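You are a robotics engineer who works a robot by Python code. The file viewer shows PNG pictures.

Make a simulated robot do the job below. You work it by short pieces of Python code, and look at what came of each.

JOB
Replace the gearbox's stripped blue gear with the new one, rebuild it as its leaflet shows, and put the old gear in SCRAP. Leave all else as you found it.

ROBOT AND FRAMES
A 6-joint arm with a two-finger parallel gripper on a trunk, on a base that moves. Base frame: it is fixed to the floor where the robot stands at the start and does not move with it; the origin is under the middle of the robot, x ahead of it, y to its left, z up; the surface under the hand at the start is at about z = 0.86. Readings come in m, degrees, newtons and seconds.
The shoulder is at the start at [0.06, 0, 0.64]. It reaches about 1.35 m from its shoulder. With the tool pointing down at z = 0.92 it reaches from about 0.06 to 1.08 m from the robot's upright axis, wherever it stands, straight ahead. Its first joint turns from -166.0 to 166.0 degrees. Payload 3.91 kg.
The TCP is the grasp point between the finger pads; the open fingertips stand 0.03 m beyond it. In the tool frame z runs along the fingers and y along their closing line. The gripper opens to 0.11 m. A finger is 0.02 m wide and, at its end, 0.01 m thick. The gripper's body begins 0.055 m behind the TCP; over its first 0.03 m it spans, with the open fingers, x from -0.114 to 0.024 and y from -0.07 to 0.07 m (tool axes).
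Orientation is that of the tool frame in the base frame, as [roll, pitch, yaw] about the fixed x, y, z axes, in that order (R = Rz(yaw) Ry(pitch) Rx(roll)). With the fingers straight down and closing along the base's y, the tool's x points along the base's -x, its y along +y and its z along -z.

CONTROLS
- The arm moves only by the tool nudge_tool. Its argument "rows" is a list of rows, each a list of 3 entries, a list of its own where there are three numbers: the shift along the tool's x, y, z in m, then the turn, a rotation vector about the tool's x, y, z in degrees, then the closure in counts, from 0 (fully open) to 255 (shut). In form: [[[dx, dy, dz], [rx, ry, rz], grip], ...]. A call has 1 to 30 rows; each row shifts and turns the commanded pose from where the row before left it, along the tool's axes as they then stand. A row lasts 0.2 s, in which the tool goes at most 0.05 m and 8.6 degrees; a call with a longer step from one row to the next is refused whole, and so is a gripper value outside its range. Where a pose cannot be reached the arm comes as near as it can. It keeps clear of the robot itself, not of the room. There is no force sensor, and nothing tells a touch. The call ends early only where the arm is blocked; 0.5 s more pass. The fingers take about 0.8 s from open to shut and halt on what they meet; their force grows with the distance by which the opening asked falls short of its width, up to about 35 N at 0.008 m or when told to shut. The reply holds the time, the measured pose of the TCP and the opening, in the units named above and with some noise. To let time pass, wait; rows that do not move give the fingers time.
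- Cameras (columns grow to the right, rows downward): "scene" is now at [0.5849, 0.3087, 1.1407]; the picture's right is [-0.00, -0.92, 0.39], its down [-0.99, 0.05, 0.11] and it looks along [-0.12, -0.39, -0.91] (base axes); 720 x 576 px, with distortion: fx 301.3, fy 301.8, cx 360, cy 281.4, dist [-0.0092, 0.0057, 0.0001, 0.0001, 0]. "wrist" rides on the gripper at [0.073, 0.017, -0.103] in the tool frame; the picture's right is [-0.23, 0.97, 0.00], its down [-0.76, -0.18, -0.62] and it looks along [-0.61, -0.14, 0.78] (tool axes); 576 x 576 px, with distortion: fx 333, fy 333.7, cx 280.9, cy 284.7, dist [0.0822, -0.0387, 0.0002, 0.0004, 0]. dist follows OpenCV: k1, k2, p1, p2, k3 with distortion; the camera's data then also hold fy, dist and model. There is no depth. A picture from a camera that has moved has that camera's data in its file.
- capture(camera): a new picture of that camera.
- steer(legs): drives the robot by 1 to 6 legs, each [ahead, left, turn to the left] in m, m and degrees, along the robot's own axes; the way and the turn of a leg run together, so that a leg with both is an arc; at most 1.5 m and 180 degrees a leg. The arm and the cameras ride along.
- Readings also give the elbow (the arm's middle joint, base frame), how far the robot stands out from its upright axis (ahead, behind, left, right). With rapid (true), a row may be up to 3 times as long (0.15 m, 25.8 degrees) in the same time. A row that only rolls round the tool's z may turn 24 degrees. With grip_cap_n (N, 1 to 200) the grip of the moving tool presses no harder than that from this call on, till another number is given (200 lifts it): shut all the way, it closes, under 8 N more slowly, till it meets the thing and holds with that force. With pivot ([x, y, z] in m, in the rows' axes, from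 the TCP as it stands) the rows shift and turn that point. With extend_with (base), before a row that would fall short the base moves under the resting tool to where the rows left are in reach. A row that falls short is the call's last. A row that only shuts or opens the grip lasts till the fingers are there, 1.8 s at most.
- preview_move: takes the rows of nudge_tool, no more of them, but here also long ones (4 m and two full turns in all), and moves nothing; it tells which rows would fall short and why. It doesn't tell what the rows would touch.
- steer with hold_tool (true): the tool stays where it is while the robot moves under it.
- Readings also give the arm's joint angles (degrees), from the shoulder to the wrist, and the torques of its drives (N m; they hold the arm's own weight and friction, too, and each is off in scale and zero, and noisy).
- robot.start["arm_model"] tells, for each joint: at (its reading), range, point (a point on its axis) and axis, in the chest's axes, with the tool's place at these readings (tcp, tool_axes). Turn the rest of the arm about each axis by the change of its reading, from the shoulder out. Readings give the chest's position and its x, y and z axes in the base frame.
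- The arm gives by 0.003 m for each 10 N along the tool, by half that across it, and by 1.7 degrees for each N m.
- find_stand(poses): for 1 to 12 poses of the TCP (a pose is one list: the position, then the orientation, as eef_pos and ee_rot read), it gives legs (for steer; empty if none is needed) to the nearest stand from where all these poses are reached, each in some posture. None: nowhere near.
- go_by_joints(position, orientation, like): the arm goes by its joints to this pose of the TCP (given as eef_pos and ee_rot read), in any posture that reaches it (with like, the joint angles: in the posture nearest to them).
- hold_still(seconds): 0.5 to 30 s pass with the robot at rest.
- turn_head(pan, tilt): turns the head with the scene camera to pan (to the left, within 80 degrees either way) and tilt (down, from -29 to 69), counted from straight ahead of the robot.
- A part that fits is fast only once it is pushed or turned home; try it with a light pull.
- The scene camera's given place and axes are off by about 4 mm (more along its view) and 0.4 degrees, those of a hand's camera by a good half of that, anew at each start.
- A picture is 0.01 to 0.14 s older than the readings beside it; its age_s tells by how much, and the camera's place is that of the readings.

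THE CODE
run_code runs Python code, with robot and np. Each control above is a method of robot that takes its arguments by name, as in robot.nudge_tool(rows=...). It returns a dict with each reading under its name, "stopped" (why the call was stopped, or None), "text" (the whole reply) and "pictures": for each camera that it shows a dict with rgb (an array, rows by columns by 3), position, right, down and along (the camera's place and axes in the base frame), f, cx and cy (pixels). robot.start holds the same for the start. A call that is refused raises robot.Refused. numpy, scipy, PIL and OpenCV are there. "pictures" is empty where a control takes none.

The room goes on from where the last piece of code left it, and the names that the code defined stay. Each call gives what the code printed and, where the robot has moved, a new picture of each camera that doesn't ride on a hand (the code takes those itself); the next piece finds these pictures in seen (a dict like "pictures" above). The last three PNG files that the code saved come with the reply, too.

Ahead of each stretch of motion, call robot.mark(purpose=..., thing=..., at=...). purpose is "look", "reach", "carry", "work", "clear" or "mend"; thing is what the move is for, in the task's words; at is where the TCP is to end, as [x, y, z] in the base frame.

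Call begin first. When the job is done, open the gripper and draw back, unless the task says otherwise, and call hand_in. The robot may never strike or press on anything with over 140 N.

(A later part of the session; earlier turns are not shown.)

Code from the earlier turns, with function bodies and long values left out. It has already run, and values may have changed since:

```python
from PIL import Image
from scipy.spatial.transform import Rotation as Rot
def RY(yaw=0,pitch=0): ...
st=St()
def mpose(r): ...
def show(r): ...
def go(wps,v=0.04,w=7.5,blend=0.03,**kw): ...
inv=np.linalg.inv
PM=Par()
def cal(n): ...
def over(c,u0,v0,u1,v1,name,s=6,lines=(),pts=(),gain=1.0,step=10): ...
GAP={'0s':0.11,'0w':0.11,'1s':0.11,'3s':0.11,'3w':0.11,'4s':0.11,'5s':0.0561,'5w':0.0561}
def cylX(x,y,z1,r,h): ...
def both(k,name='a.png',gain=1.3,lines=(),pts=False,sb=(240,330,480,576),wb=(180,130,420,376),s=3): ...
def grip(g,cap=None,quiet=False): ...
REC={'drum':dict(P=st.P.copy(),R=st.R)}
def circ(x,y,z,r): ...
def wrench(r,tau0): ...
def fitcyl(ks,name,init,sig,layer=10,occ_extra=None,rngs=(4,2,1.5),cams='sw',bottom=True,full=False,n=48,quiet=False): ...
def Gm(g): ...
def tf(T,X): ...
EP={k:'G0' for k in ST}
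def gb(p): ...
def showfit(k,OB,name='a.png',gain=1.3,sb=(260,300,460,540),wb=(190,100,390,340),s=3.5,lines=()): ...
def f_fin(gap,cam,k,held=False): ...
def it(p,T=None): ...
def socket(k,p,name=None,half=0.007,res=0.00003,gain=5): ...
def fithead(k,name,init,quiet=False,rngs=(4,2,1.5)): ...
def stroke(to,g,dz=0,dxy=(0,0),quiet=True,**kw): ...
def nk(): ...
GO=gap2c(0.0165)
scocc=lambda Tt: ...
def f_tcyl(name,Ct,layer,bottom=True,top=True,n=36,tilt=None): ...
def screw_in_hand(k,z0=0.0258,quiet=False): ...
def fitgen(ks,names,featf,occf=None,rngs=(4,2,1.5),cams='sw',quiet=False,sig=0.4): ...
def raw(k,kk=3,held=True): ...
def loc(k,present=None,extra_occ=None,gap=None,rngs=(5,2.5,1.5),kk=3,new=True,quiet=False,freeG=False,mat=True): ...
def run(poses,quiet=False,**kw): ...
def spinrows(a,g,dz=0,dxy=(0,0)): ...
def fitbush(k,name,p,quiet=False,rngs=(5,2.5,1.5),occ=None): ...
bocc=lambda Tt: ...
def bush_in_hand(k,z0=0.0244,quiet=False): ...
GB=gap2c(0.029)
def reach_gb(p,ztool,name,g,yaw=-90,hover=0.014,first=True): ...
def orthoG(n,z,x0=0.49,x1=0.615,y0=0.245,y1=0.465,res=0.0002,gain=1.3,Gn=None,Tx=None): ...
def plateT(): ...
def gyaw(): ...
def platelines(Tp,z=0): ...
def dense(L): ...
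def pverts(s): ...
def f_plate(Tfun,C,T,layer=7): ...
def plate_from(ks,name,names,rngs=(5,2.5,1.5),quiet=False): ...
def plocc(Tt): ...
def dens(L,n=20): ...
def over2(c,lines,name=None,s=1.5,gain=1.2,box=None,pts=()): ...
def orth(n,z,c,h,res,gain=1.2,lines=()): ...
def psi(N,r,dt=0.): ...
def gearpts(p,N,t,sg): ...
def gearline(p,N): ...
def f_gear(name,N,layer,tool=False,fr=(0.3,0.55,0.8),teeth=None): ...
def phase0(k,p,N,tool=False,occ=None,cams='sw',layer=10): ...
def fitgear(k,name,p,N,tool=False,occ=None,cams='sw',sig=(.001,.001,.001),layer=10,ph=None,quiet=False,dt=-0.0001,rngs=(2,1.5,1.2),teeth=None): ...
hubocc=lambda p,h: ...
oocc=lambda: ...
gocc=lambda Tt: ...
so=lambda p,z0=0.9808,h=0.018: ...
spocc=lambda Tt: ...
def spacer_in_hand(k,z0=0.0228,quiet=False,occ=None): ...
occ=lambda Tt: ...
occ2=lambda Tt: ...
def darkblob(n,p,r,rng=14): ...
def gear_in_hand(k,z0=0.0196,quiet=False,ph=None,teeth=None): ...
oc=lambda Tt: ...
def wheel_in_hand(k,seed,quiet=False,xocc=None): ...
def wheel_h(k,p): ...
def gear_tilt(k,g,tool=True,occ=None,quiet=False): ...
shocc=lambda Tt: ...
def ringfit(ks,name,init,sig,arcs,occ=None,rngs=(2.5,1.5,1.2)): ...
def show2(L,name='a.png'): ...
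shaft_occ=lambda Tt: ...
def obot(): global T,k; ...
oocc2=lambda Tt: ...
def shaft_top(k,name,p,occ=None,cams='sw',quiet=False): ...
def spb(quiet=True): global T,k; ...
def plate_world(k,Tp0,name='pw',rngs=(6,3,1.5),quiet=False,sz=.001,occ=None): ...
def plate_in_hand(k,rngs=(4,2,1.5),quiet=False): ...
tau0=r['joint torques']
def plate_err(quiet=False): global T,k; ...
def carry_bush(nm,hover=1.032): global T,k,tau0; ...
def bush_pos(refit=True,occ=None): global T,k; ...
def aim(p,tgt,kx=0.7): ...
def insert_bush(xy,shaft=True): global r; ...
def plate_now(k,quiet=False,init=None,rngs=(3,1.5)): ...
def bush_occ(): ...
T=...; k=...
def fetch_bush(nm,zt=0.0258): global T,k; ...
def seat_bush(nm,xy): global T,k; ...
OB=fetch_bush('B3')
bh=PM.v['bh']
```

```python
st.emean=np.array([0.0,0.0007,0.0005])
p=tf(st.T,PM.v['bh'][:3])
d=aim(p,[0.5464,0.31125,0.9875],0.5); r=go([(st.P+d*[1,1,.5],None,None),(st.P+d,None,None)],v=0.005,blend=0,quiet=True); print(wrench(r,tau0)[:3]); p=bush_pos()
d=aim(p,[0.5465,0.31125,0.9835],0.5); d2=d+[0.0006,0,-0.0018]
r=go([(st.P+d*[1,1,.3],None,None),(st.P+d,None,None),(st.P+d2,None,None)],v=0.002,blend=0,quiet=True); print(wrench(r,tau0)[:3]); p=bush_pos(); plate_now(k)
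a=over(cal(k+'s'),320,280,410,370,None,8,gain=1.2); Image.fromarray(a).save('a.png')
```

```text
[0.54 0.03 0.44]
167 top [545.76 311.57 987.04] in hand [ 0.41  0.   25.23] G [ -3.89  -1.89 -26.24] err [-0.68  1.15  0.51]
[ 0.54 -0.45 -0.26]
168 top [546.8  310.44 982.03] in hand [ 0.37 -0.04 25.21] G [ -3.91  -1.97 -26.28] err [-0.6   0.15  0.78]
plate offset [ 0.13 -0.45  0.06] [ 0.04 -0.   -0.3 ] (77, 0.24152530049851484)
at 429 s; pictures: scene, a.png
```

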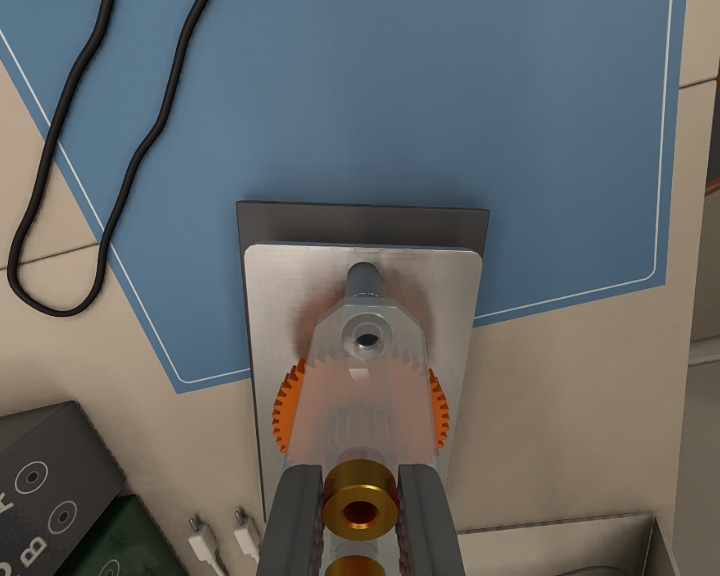

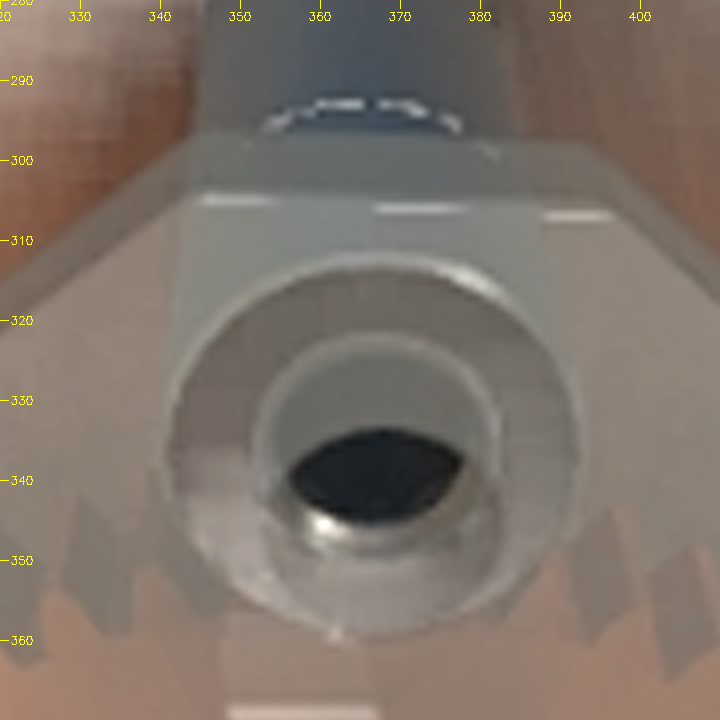

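```python
st.emean=np.array([-0.0003,0.0006,0.0005])
d=aim(p,[0.5467,0.3113,0.9813],0.5); r=go([(st.P+d,None,None)],v=0.002,quiet=True); p=bush_pos(); plate_now(k)
OB=seat_bush('B3',[0.5467,0.31125])
showfit(k,OB,'a.png',sb=(260,276,460,576),wb=(190,30,390,330),s=2.6)
```

```text
169 top [546.93 311.49 981.26] in hand [ 0.34 -0.04 25.2 ] G [ -3.87  -1.95 -26.85] err [-0.25  0.64  0.71]
plate offset [ 0.28 -0.17  0.13] [ 0.04 -0.   -0.12] (76, 0.20478163109436542)
press [ 1.85 -0.5  -5.46]
170 top [546.92 311.28 980.97] in hand [ 0.34 -0.05 25.2 ] G [ -3.87  -1.95 -26.9 ] err [-0.08  0.57  2.71]
171 tool [ 547.19  310.86 1005.61] true-cmd [0.11 0.56 0.25] [0.08 0.1  0.03] n 289 med 0.1 bad 0.0 hd [0.03 0.08] fg [-0.06 -0.07] G [ -3.87  -1.95 -26.37]
b ['171'] [546.97 311.26 980.97   9.88   7.43] sd [0.02 0.03 0.03 0.02 0.06] n 96 med 0.13
was [546.88 310.87 980.2 ]
plate offset [ 0.35 -0.18  0.06] [ 0.05 -0.   -0.17] (81, 0.21448566037412564)
at 431 s; pictures: scene, a.png
```

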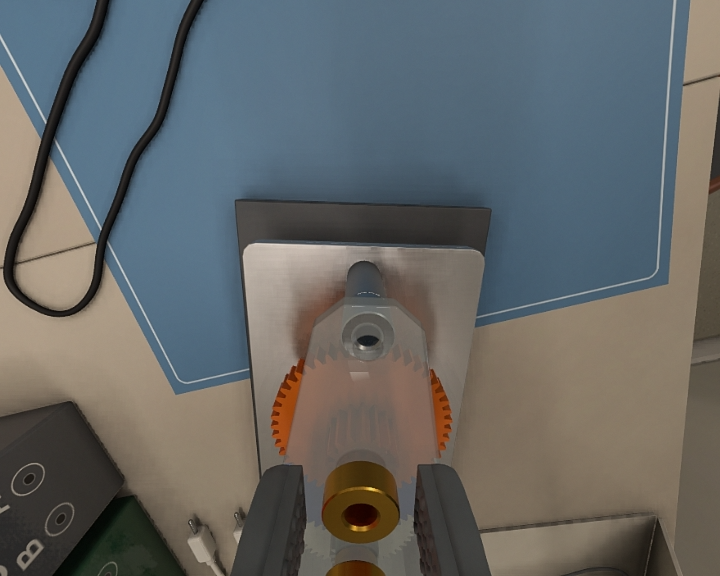

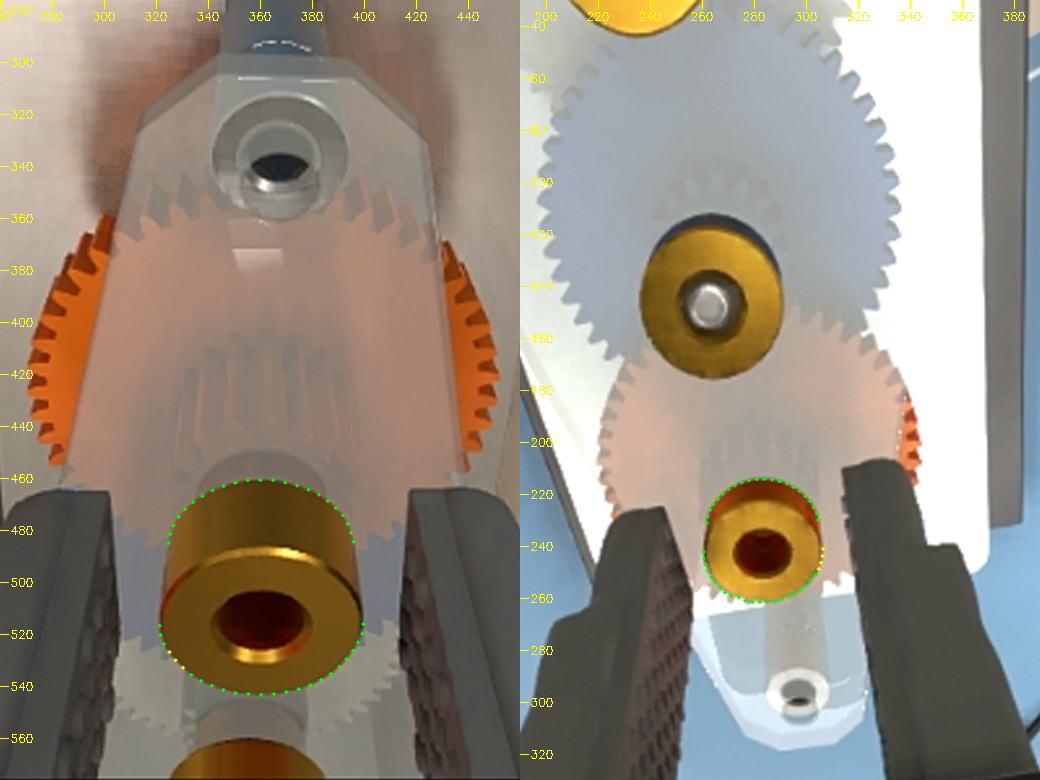

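```python
print({n:REC[n] for n in ['HC','HD','HB']})
def to_holder(hole,yaw,ztop,via):
    global k,T
    t=np.array([hole[0],hole[1],ztop]); q=st.P.copy()
    robot.mark(purpose='reach',thing='screw',at=[float(t[0]),float(t[1]),float(t[2]+0.0258)])
    y0=st.yaw; f=lambda s: RY(y0+(yaw-y0)*s)
    wp=[(q+[0,0,0.014],None,None),([q[0],q[1],1.045],None,None),([via[0],via[1],1.045],f(0.5),GO),([t[0],t[1]+0.01,1.02],f(0.95),None),([t[0],t[1],0.96],f(1),None),([t[0],t[1],t[2]+0.0258+0.012],None,None)]
    r=go(wp,v=[0.015,0.03,0.048,0.048,0.04,0.02],w=8.3,blend=[0,0.012,0.04,0.03,0.015],quiet=True); st.yaw=yaw
    k=nk(); T=raw(k,held=False)
    return fithead(k,'hh',t,rngs=(8,4,2,1.5))
OB=to_holder((0.6046,-0.2923),45,0.8852,(0.57,0.02)); print(it(PM.v['hh']))
showfit(k,OB,'a.png',sb=(290,400,430,560),wb=(220,150,360,310),s=5)
```

```text
{'HC': {'P': array([ 0.60181237, -0.29301683,  0.90989324]), 'R': Rotation.from_matrix(array([[-2.22044605e-16,  1.00000000e+00,  0.00000000e+00],
                            [ 1.00000000e+00,  2.22044605e-16,  0.00000000e+00],
                            [ 0.00000000e+00,  0.00000000e+00, -1.00000000e+00]]))}, 'HD': {'P': array([ 0.598966  , -0.36618367,  0.91045364]), 'R': Rotation.from_matrix(array([[-4.14204982e-04,  9.99999882e-01, -2.55404875e-04],
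                            [ 9.99999599e-01,  4.14407670e-04,  7.94051249e-04],
                            [ 7.94156996e-04, -2.55075873e-04, -9.99999652e-01]]))}, 'HB': {'P': array([ 0.6703549 , -0.19585294,  0.91092728]), 'R': Rotation.from_matrix(array([[ 1.65041784e-04,  9.99999954e-01, -2.52628431e-04],
                            [ 9.99999894e-01, -1.65150646e-04, -4.30957060e-04],
                            [-4.30998763e-04, -2.52557278e-04, -9.99999875e-01]]))}}
hh ['172'] [ 605.23 -290.92  884.25    4.79    5.72] sd [0.04 0.04 0.05 0.03 0.08] n 63 med 0.09
[-0.76  0.53 39.18]
at 437 s; pictures: scene, a.png
```

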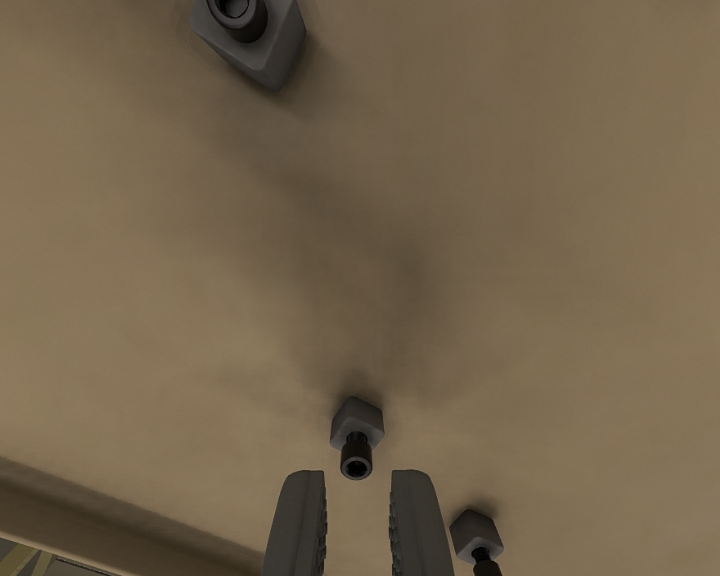

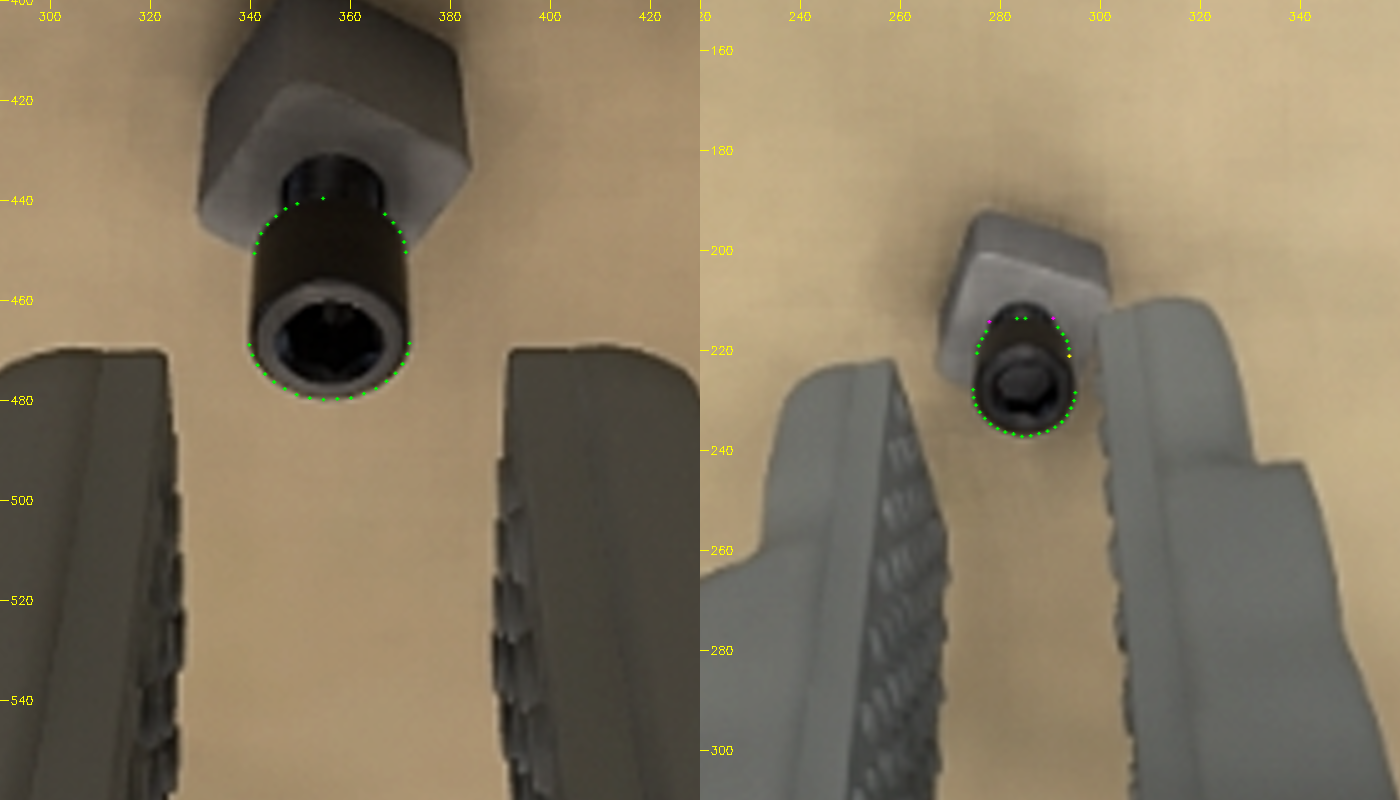

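```python
print(np.degrees(PM.v['hd'+k]),PM.v['fg'+k]*1000,st.last['head pan, tilt'],PM.s['hd'+k])
OBf=fitgen([k],['hd'+k,'fg'+k],lambda C,Tt,c: f_fin(GAP[k+c],c,k,False),rngs=(7,3.5,1.5),quiet=True,sig=0.5); print(np.degrees(PM.v['hd'+k]),PM.v['fg'+k]*1000,st.fit)
showfit(k,OBf,'a.png',sb=(290,420,430,560),wb=(220,170,360,310),s=5)
print(sorted(set(np.round([np.degrees(PM.v[n][1]) for n in PM.v if n[:2]=='hd' and n[2:].isdigit()],1))))
```

```text
[ 0.21391633 -0.41293301] [ 0.00964086 -0.23820002] [0.0, 18.0] [0.00349066 0.00523599]
[ 0.2140529  -0.41300839] [ 0.00894866 -0.23872335] (39, 0.13900252589304965)
[np.float64(-0.5), np.float64(-0.4), np.float64(-0.1), np.float64(0.0), np.float64(0.1)]
at 437 s; pictures: a.png
```

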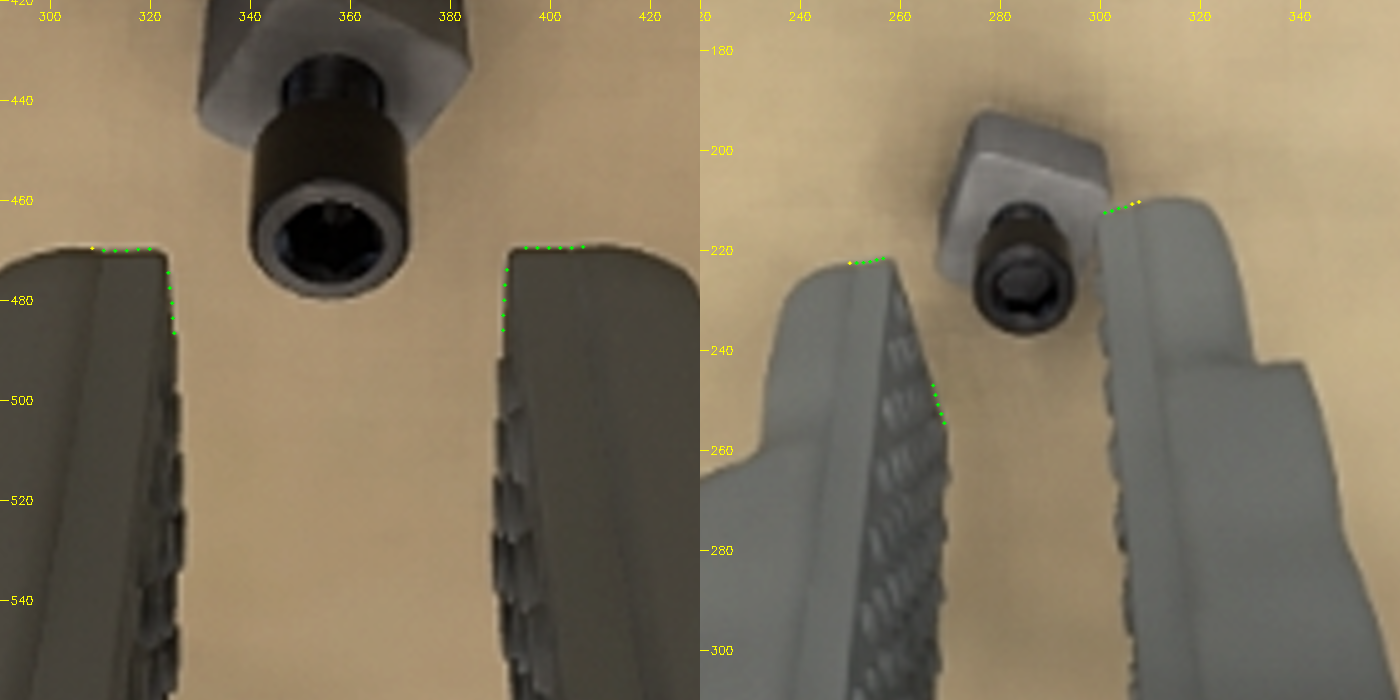

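```python
def take_screw():
    global k,T
    d=PM.v['hh'][:3]-tf(st.T,[0,0,0.0256])
    go([(st.P+d*[.8,.8,.4],None,None),(st.P+d*[.8,.8,1],None,None)],v=0.008,blend=0,quiet=True)
    k=nk(); T=raw(k,held=False); PM.add('sh',[0,0,0.0256,0.0048,0.0057],[.002,.002,.002,.00005,.0001])
    OB=fitgen([k],['sh'],lambda C,Tt,c: f_tcyl('sh',tf(inv(Tt),C),70),rngs=(6,3,1.5)); return OB
OB=take_screw(); h=PM.v['sh']
ok=abs(h[0])<0.0013 and abs(h[1])<0.0012 and 0.0246<h[2]<0.0268
print(ok)
def carry_screw(nm,yaw,via,hover=1.031):
    global k,T,tau0
    p=gb(PM.v[nm]); robot.mark(purpose='carry',thing='screw',at=[float(p[0]),float(p[1]),1.008])
    r=grip(255,cap=200,quiet=True); print('gap',r['finger_gap']); q=st.P.copy(); y0=st.yaw; f=lambda s: RY(y0+(yaw-y0)*s)
    wp=[(q+[0,0,0.018],None,None),([q[0],q[1],1.0],f(0.1),None),([via[0],via[1],1.06],f(0.55),None),([p[0],p[1],1.06],f(1),None),([p[0],p[1],hover],None,None)]
    r=go(wp,v=[0.01,0.04,0.048,0.045,0.013],w=8.3,blend=[0,0.03,0.04,0.012],quiet=True); st.yaw=yaw; tau0=r['joint torques']
    T=loc(nk(),extra_occ=scocc,freeG=True,rngs=(6,3,1.5)); k=st.k
    return screw_in_hand(k,z0=0.0254)
if ok:
    OB=carry_screw('SR',195,(0.575,0.0))
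    showfit(k,OB,'a.png',sb=(290,380,430,560),wb=(220,130,360,310),s=5)
```

```text
sh ['173'] [ 0.54 -0.86 25.47  4.78  5.76] sd [0.04 0.02 0.04 0.03 0.07] n 65 med 0.1
True
gap 0.0083
174 tool [ 545.08  269.88 1031.01] true-cmd [ 0.07  1.58 -0.04] [-0.39 -0.13 -0.03] n 224 med 0.14 bad 0.0 hd [0.33 0.07] fg [ 0.11 -0.16] G [ -3.58  -1.66 -24.77]
head [ 0.62  0.38 25.07] tip [ 0.28 -0.54 45.63  2.89]
at 444 s; pictures: scene, a.png
```

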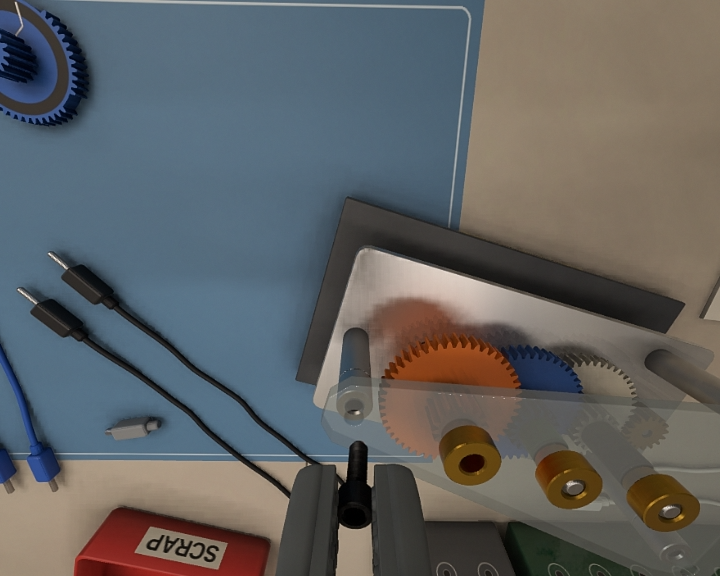

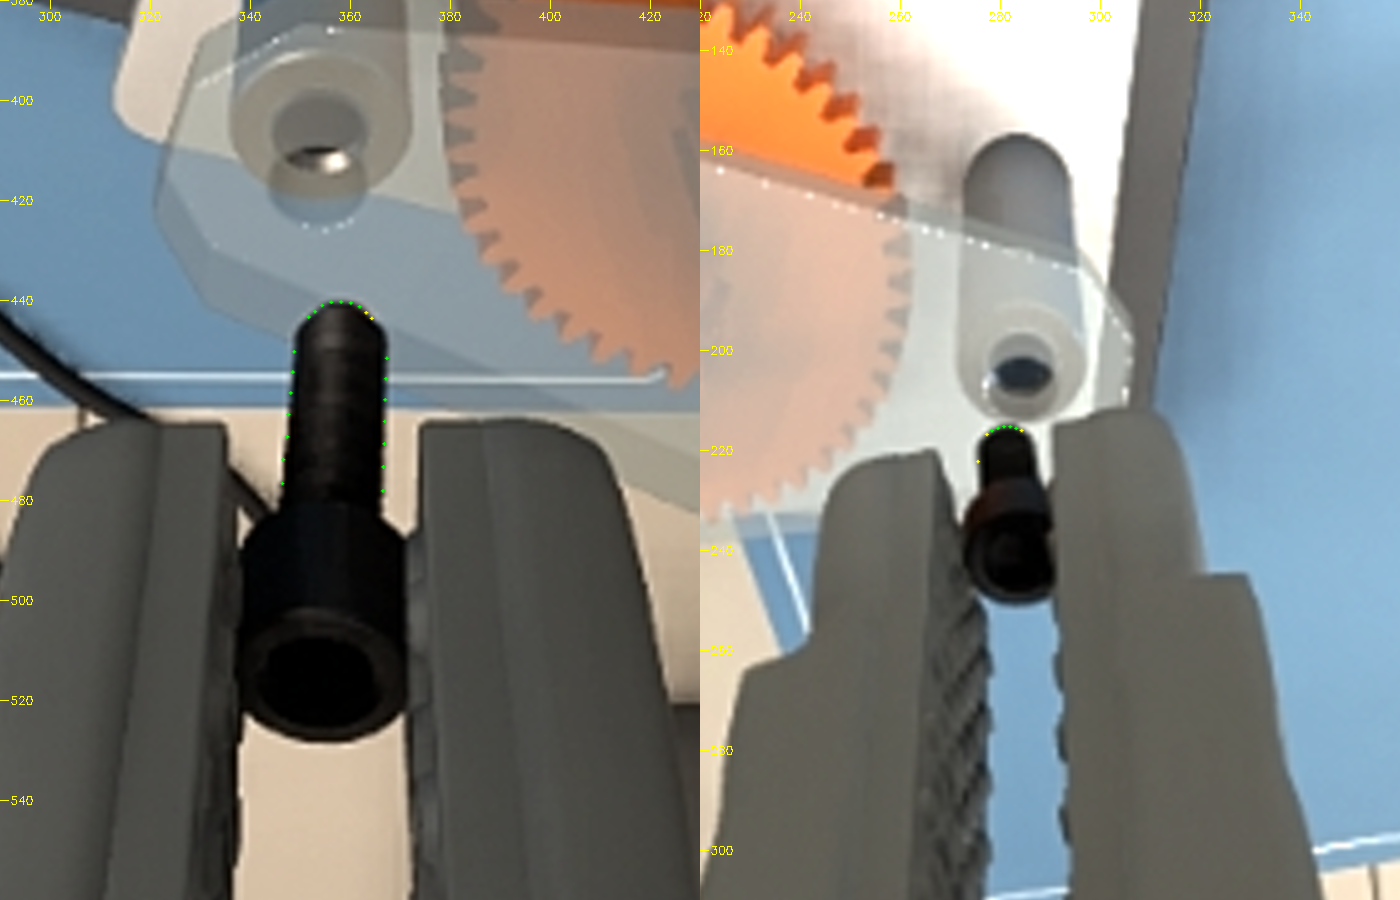

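```python
def post_top(k,nm,occ=scocc,quiet=False):
    p=gb(REC['Borig'][nm]); return fitcyl([k],'post',[p[0],p[1],0.9675,0.0064,0.0],[.001,.001,.0005,.0002,1e-5],bottom=False,full=True,n=36,rngs=(3,2,1.2),occ_extra=occ,quiet=quiet)
OB=post_top(k,'SR'); print('model',np.round(gb(PM.v['SR'])*1000,2),'tip',np.round(tf(T,PM.v['stip'][:3])*1000,2))
showfit(k,OB,'a.png',sb=(310,370,410,470),wb=(235,150,335,250),s=7)
```

```text
post ['174'] [545.23 268.65 967.11   6.65   0.  ] sd [0.07 0.05 0.09 0.03 0.01] n 46 med 0.3
model [545.47 268.56 978.68] tip [545.29 270.18 985.37]
at 444 s; pictures: a.png
```

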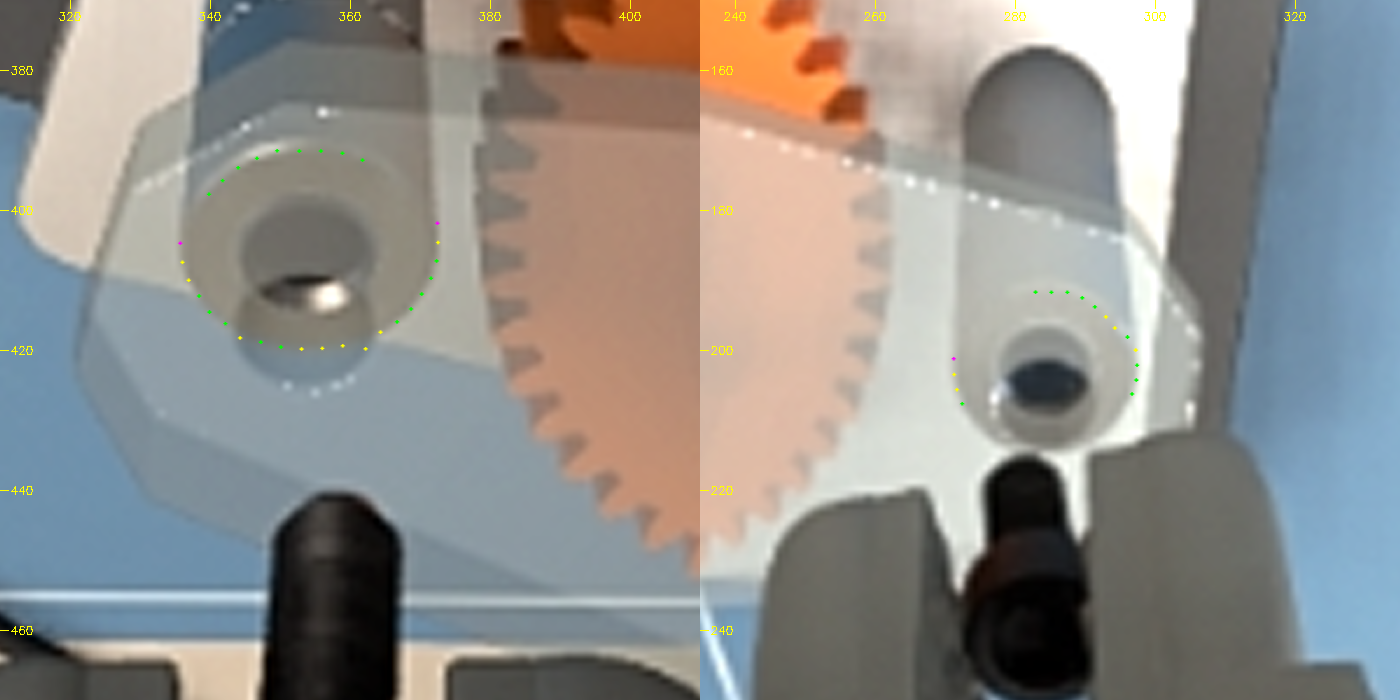

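```python
def screw_pos(tipfit=False):
    global k,T
    T=loc(nk(),extra_occ=scocc,freeG=True,rngs=(5,2.5,1.5),quiet=True); k=st.k
    h0=PM.v['sh'].copy(); PM.add('sh',[*h0[:3],0.0048,0.0057],[.001,.001,.001,.00005,.0001])
    st.OB=fitgen([k],['sh'],lambda C,Tt,c: f_tcyl('sh',tf(inv(Tt),C),70),quiet=True); h=PM.v['sh']
    hd=tf(T,h[:3]); tip=tf(T,h[:3]+st.lean)
    print(k,'head',np.round(hd*1000,2),'tip',np.round(tip*1000,2),'in hand',np.round(h[:3]*1000,2),'err',np.round(st.err*1000,2),np.round(st.rerr,2)); return hd,tip
def feed_screw(xy):
    st.lean=(PM.v['stip'][:3]-PM.v['sh'][:3]); st.lean=st.lean*0.022/st.lean[2]; st.emean=st.err*0.6+np.array([0,0.0002,0])
    tip=tf(st.T,PM.v['sh'][:3]+st.lean)
    d=aim(tip,[*xy,0.9748],0.6); r=go([(st.P+d*[1,1,.5],None,None),(st.P+d,None,None)],v=0.005,blend=0,quiet=True); hd,tip=screw_pos(); st.emean=(st.emean+st.err)/2
    d=aim(tip,[*xy,0.9655],0.6); r=go([(st.P+d*[1,1,.1],None,None),(st.P+d,None,None)],v=0.003,blend=0,quiet=True); print(wrench(r,tau0)[:3]); hd,tip=screw_pos()
    if tip[2]>0.9668: print('held up'); return False
    m=(hd*0.7+tip*0.3); m[2]=hd[2]
    d=aim(m,[*xy,0.9827-0.0010],0.6); r=go([(st.P+d,None,None)],v=0.002,quiet=True); print(wrench(r,tau0)[:3]); hd,tip=screw_pos()
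    return True
XY={'SR':np.array([0.5453,0.26862])}
feed_screw(XY['SR'])
showfit(k,st.OB,'a.png',sb=(290,420,430,560),wb=(220,170,360,310),s=5,gain=1.6)
```

```text
175 head [546.23 268.57 996.98] tip [545.67 269.27 974.98] in hand [ 0.61  0.36 25.08] err [0.42 2.06 0.12] [-0.42 -0.15 -0.03]
[1.19 1.88 0.9 ]
176 head [545.75 267.37 987.38] tip [545.2  268.07 965.37] in hand [ 0.6   0.45 25.05] err [ 0.2   1.42 -0.02] [-0.42 -0.18 -0.07]
[ 1.6  -1.25 -1.81]
177 head [545.56 268.33 982.22] tip [545.05 269.03 960.21] in hand [ 0.82  0.45 25.33] err [0.02 1.37 0.8 ] [-0.43 -0.27 -0.06]
at 447 s; pictures: scene, a.png
```

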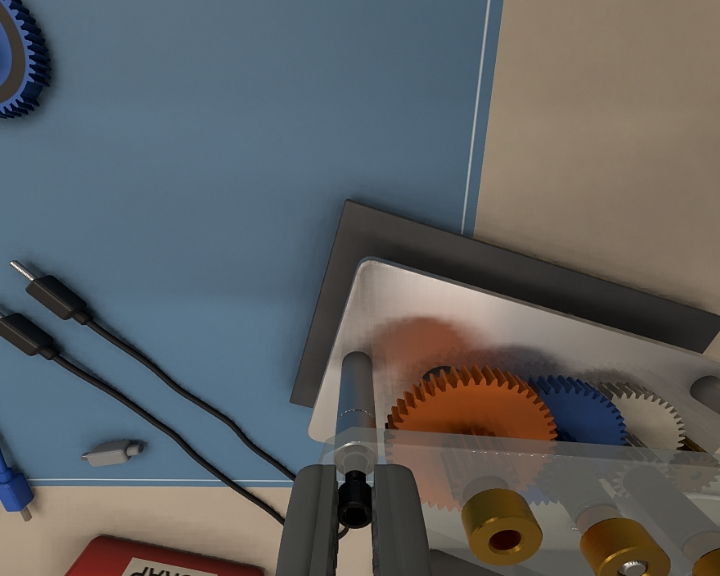

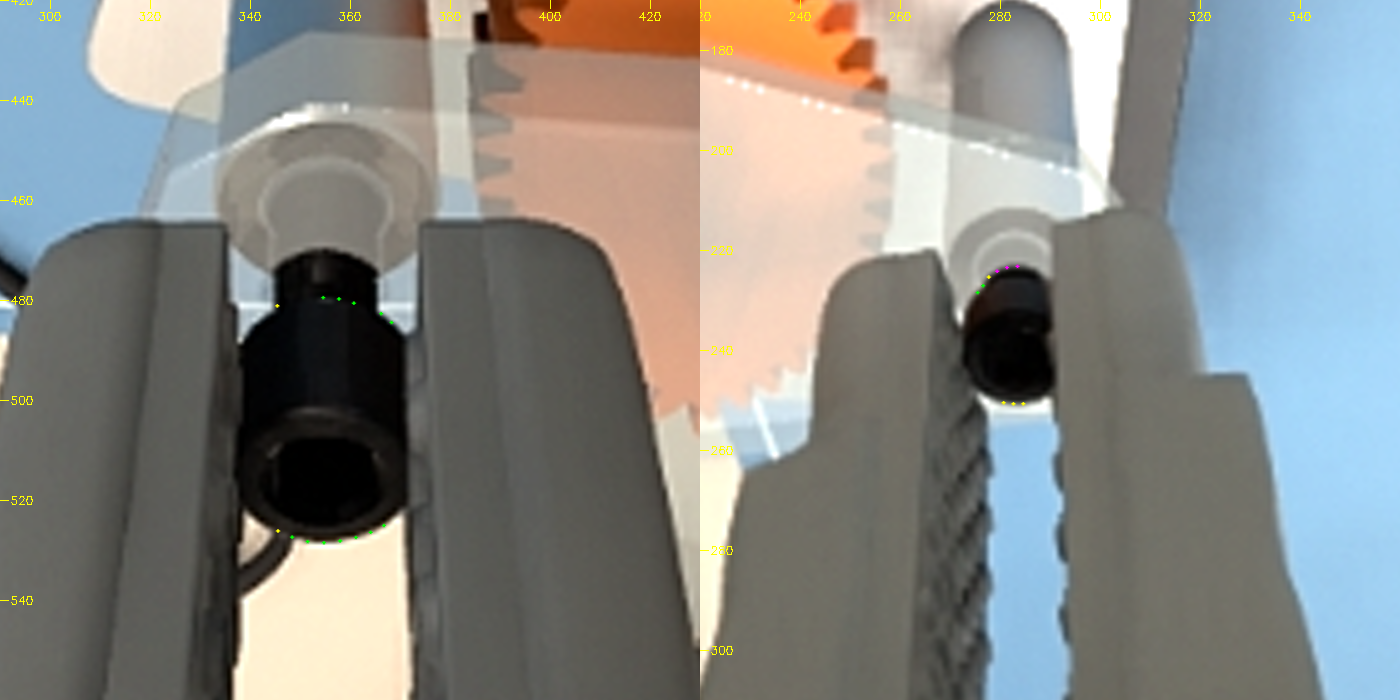

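```python
def stroke_piv(to,g,dz,piv):
    piv=np.round(np.array(piv,float),4); rows=spinrows(to-st.yaw,g,dz,(0,0))
    r=robot.nudge_tool(rows=rows,pivot=[float(x) for x in piv])
    Rn=Rot.from_euler('z',to-st.yaw,degrees=True)*st.R; st.P=st.P+[0,0,dz]+st.R.apply(piv)-Rn.apply(piv); st.R=Rn; st.yaw=to; st.g=int(g); st.last=r
    if r['stopped']: print(r['text']); st.P,st.R=mpose(r); raise RuntimeError('stopped')
    return r
p=gb(PM.v['SR']); robot.mark(purpose='work',thing='screw',at=[float(p[0]),float(p[1]),1.0045])
try:
    r=stroke_piv(-135,255,-0.0008,[0.0007,0.0003,0.0]); show(r)
except robot.Refused as e:
    print('refused',e)
```

```text
t 451.0 pos [0.5444 0.2673 1.0069] rot [179.8, -0.3, 45.1] gap 0.0082 stopped None | meas-cmd mm [-0.2  0.3  1. ] deg [ 0.07 -0.4   0.08]
   q [-29.1, -4.4, 0.0, 101.4, -0.2, 82.6, 163.9] tau [-1.61, -25.87, 0.06, -17.42, 0.25, -0.08, 0.05]
at 451 s; pictures: scene
```

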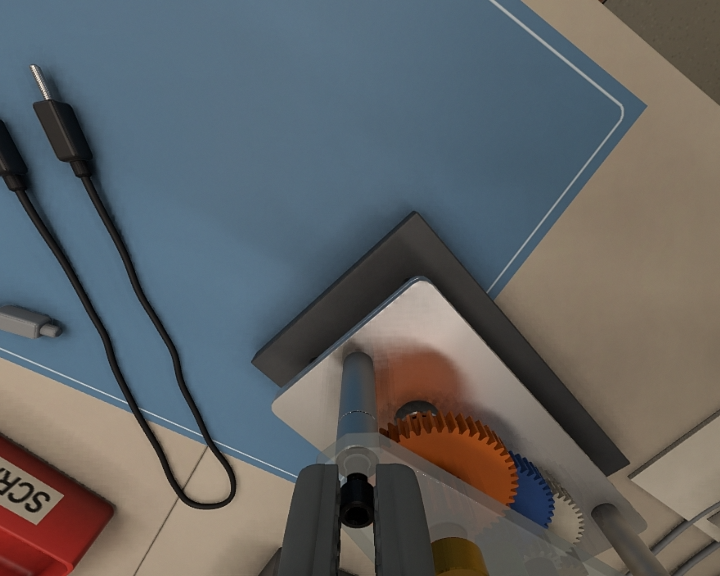

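```python
hd,tip=screw_pos()
def measure_head(nm,rise):
    global k,T
    k=nk(); p=gb(PM.v[nm]); st.loose=bush_occ()+[(cylX(p[0],p[1],p[2]+rise,0.0055,0.007+rise),9)]
    T=loc(k,quiet=True,freeG=True); st.loose=bush_occ(); p=gb(PM.v[nm]); st.OB=fithead(k,'hh',p+[0,0,rise],quiet=True)
    return PM.v['hh'][:3]-p, it(PM.v['hh'])
dxy=(gb(PM.v['SR'])-tf(T,[0,0,0.0256]))[:2]*0.6; print(dxy)
stroke(195,GO,dxy=dxy)
d,t=measure_head('SR',0.0031); print('rise',np.round(d*1000,2),'in tool',t,'err',np.round(st.err*1000,1),np.round(PM.v[st.G]*1000,2))
showfit(k,st.OB,'a.png',sb=(290,420,430,560),wb=(220,170,360,310),s=5,gain=1.6)
```

```text
178 head [545.65 268.32 981.63] tip [544.82 268.69 959.63] in hand [ 0.76  0.29 25.17] err [0.22 1.08 0.86] [-0.17 -0.34  0.19]
[2.13860925e-04 7.75515261e-05]
rise [0.18 0.12 2.63] in tool [ 0.4  -0.46 24.71] err [0.3 1.2 0.1] [ -3.92  -1.74 -23.65]
at 455 s; pictures: scene, a.png
```

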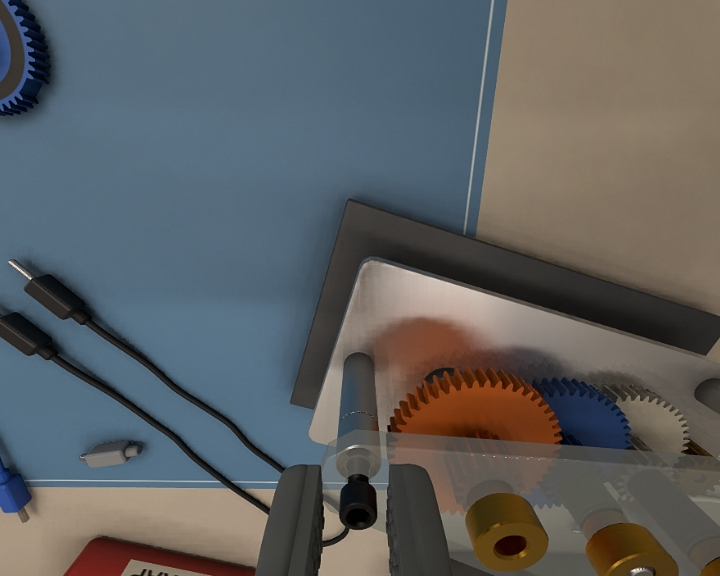

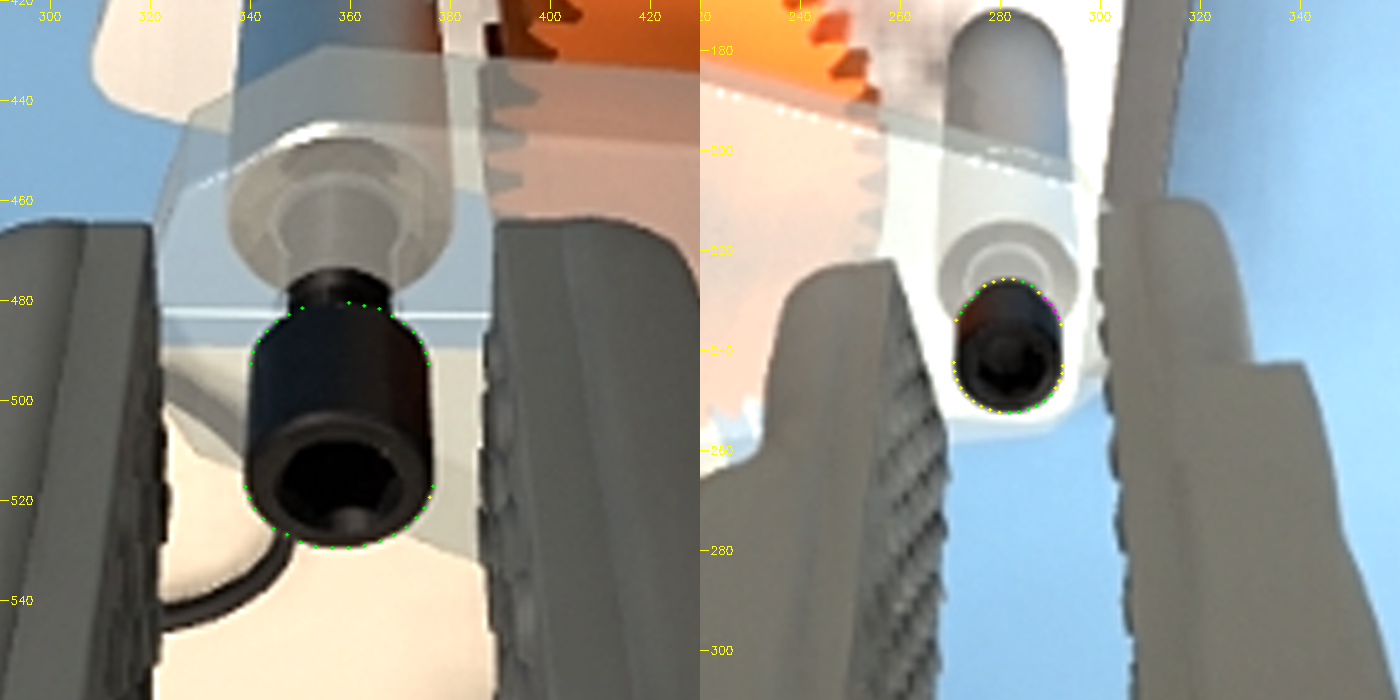

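```python
def run_down(nm,y0,y1,rise,t,stop=0.00005):
    "strokes from yaw y1 to y0 while a whole stroke is still left; returns the rise left"
    per=(y1-y0)/360*0.001
    while rise-per>stop:
        r=stroke(y0,255,dz=-per); t7=r['joint torques'][6]
        rise-=per; dxy=(PM.v['hh'][:2]-tf(st.T,[0,0,0.0256])[:2])*0.5
        if np.linalg.norm(dxy)<0.0002: dxy=(0,0)
        dz=(0.0262-t[2]/1000)*0.9
        stroke(y1,GO,dz=dz if abs(dz)>0.0002 else 0,dxy=dxy)
        d,t=measure_head(nm,rise); print('rise',np.round(d*1000,2),'in tool',t,'tau7',t7,'err',np.round(st.err*1000,1),'G',np.round(PM.v[st.G]*1000,1))
        if abs(d[2]-rise)>0.0004: print('unexpected'); return d[2],t
        rise=d[2]
    return rise,t
rise,t=run_down('SR',-135,195,d[2],t)
showfit(k,st.OB,'a.png',sb=(290,420,430,560),wb=(220,170,360,310),s=5,gain=1.6)
```

```text
rise [0.04 0.11 1.8 ] in tool [ 0.39 -0.33 25.73] tau7 0.09 err [-0.   0.8 -0.1] G [ -3.9  -1.9 -24.1]
rise [0.04 0.09 0.95] in tool [-0.41  0.03 26.49] tau7 0.09 err [0.7 1.1 0.2] G [ -3.8  -2.  -23.7]
at 471 s; pictures: scene, a.png
```

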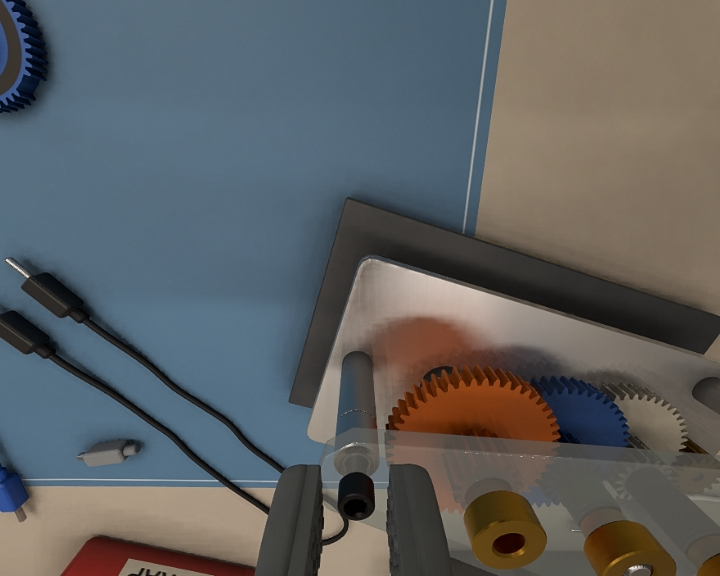

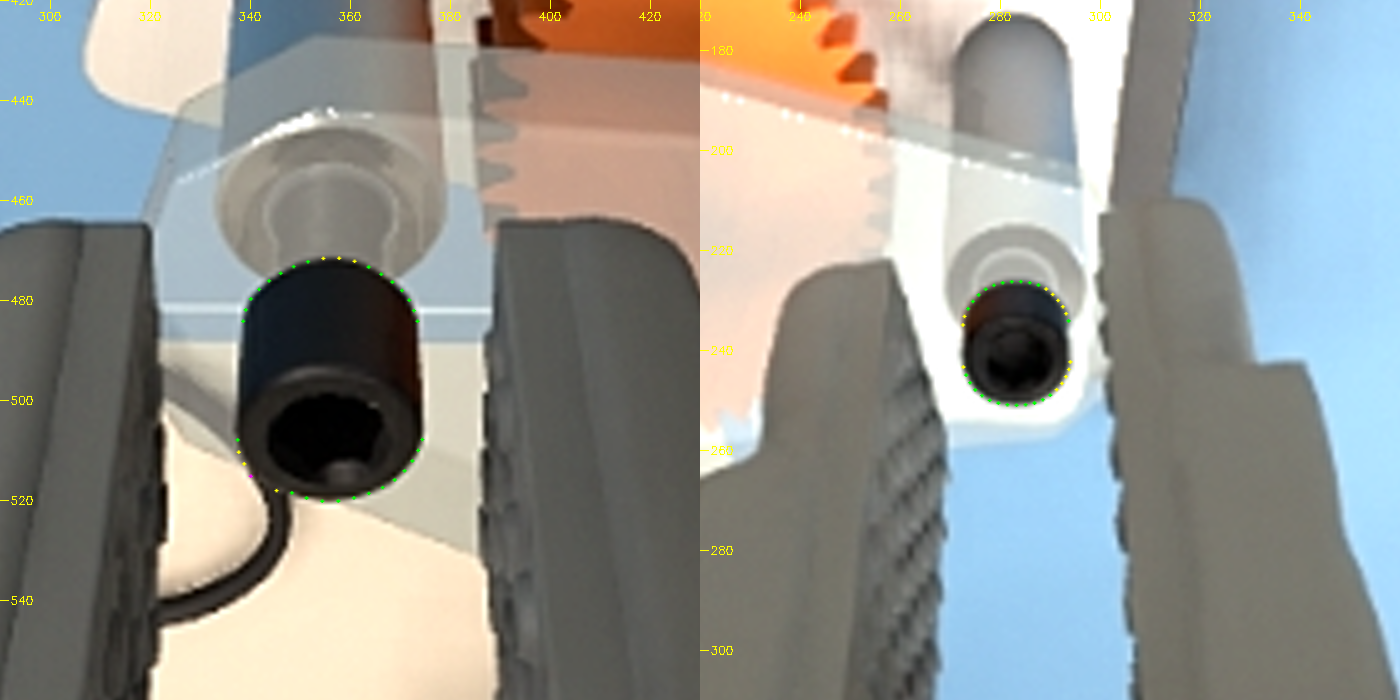

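```python
r=stroke(-135,255,dz=-0.0009,quiet=False)
hd,tip=screw_pos(); print('rise',(hd[2]-0.97868)*1000)
```

```text
t 475.1 pos [0.5447 0.2675 1.0062] rot [179.8, -0.2, 44.8] gap 0.0088 stopped None | meas-cmd mm [-0.4 -0.   1.2] deg [ 0.   -0.33 -0.22]
   q [-29.0, -4.3, 0.0, 101.5, 0.0, 82.4, 164.2] tau [0.12, -26.9, 0.23, -16.83, -0.57, 0.24, 0.04]
182 head [546.13 268.56 980.21] tip [545.29 268.98 958.2 ] in hand [ 0.4   0.32 25.19] err [0.44 0.99 0.42] [-0.05 -0.32 -0.13]
rise 1.5292901999029995
at 475 s; pictures: scene
```

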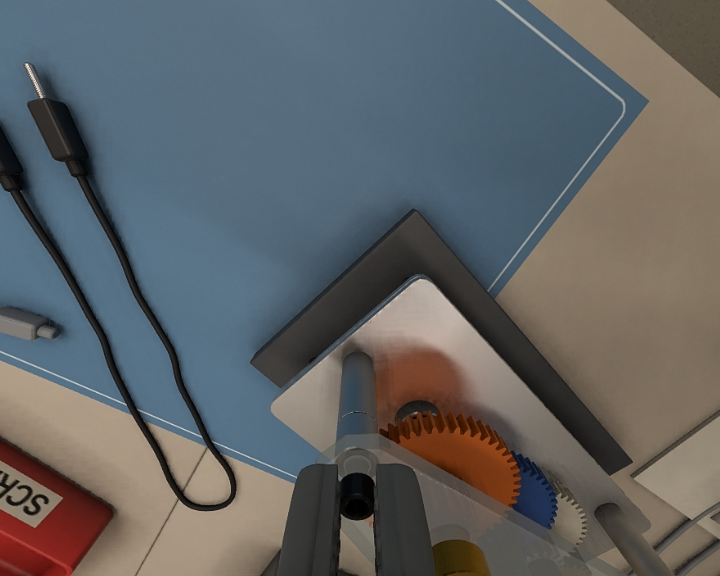

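```python
stroke(120,GO)
d,t=measure_head('SR',0.0002); print('rise',np.round(d*1000,2),'in tool',t,'err',np.round(st.err*1000,1),np.round(PM.v[st.G]*1000,2))
p0=tf(Gm(PM.v[EP['30']]),REC['Borig']['SR'][:3]) if '30' in EP else None
a=socket(k,PM.v['hh']); b=socket('30',p0)
Image.fromarray(np.vstack([a,b])).save('a.png'); print(EP['30'],PM.v[EP['30']])
```

```text
rise [-0.45  0.12  0.77] in tool [ 0.2   1.09 25.92] err [0.1 1.3 0.4] [ -4.06  -2.32 -26.27]
G1 [-0.00405705 -0.00232423 -0.02626742]
at 478 s; pictures: scene, a.png
```

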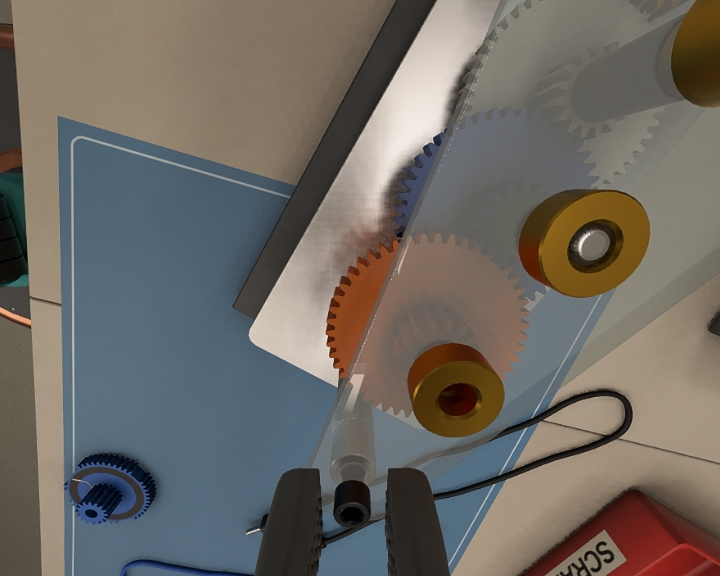

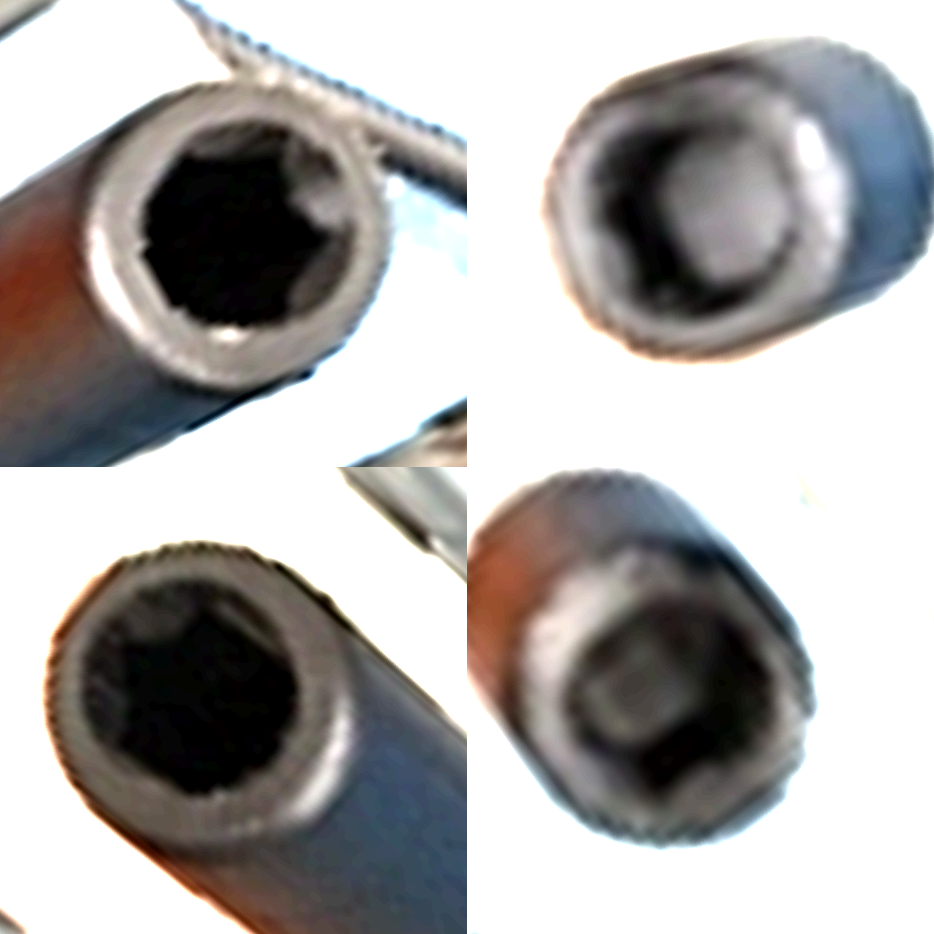

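```python
showfit(k,st.OB,'a.png',sb=(290,420,430,560),wb=(220,170,360,310),s=5,gain=1.6); print(np.degrees(PM.v['hd'+k]))
dxy=(PM.v['hh'][:2]-tf(st.T,[0,0,0.0256])[:2])*0.5
r=stroke(-15,255,dz=-0.0003,dxy=dxy,quiet=False)
```

```text
[ 0.36436251 -0.22459638]
t 480.8 pos [0.546  0.2693 1.0036] rot [179.7, -0.1, 165.2] gap 0.0088 stopped None | meas-cmd mm [ 1.4  2.1 -1.1] deg [0.36 0.04 0.18]
   q [-28.9, -4.2, 0.0, 101.4, 0.3, 82.5, 43.6] tau [-0.76, -26.23, 0.08, -17.63, -0.32, -0.33, 0.02]
at 481 s; pictures: scene, a.png
```

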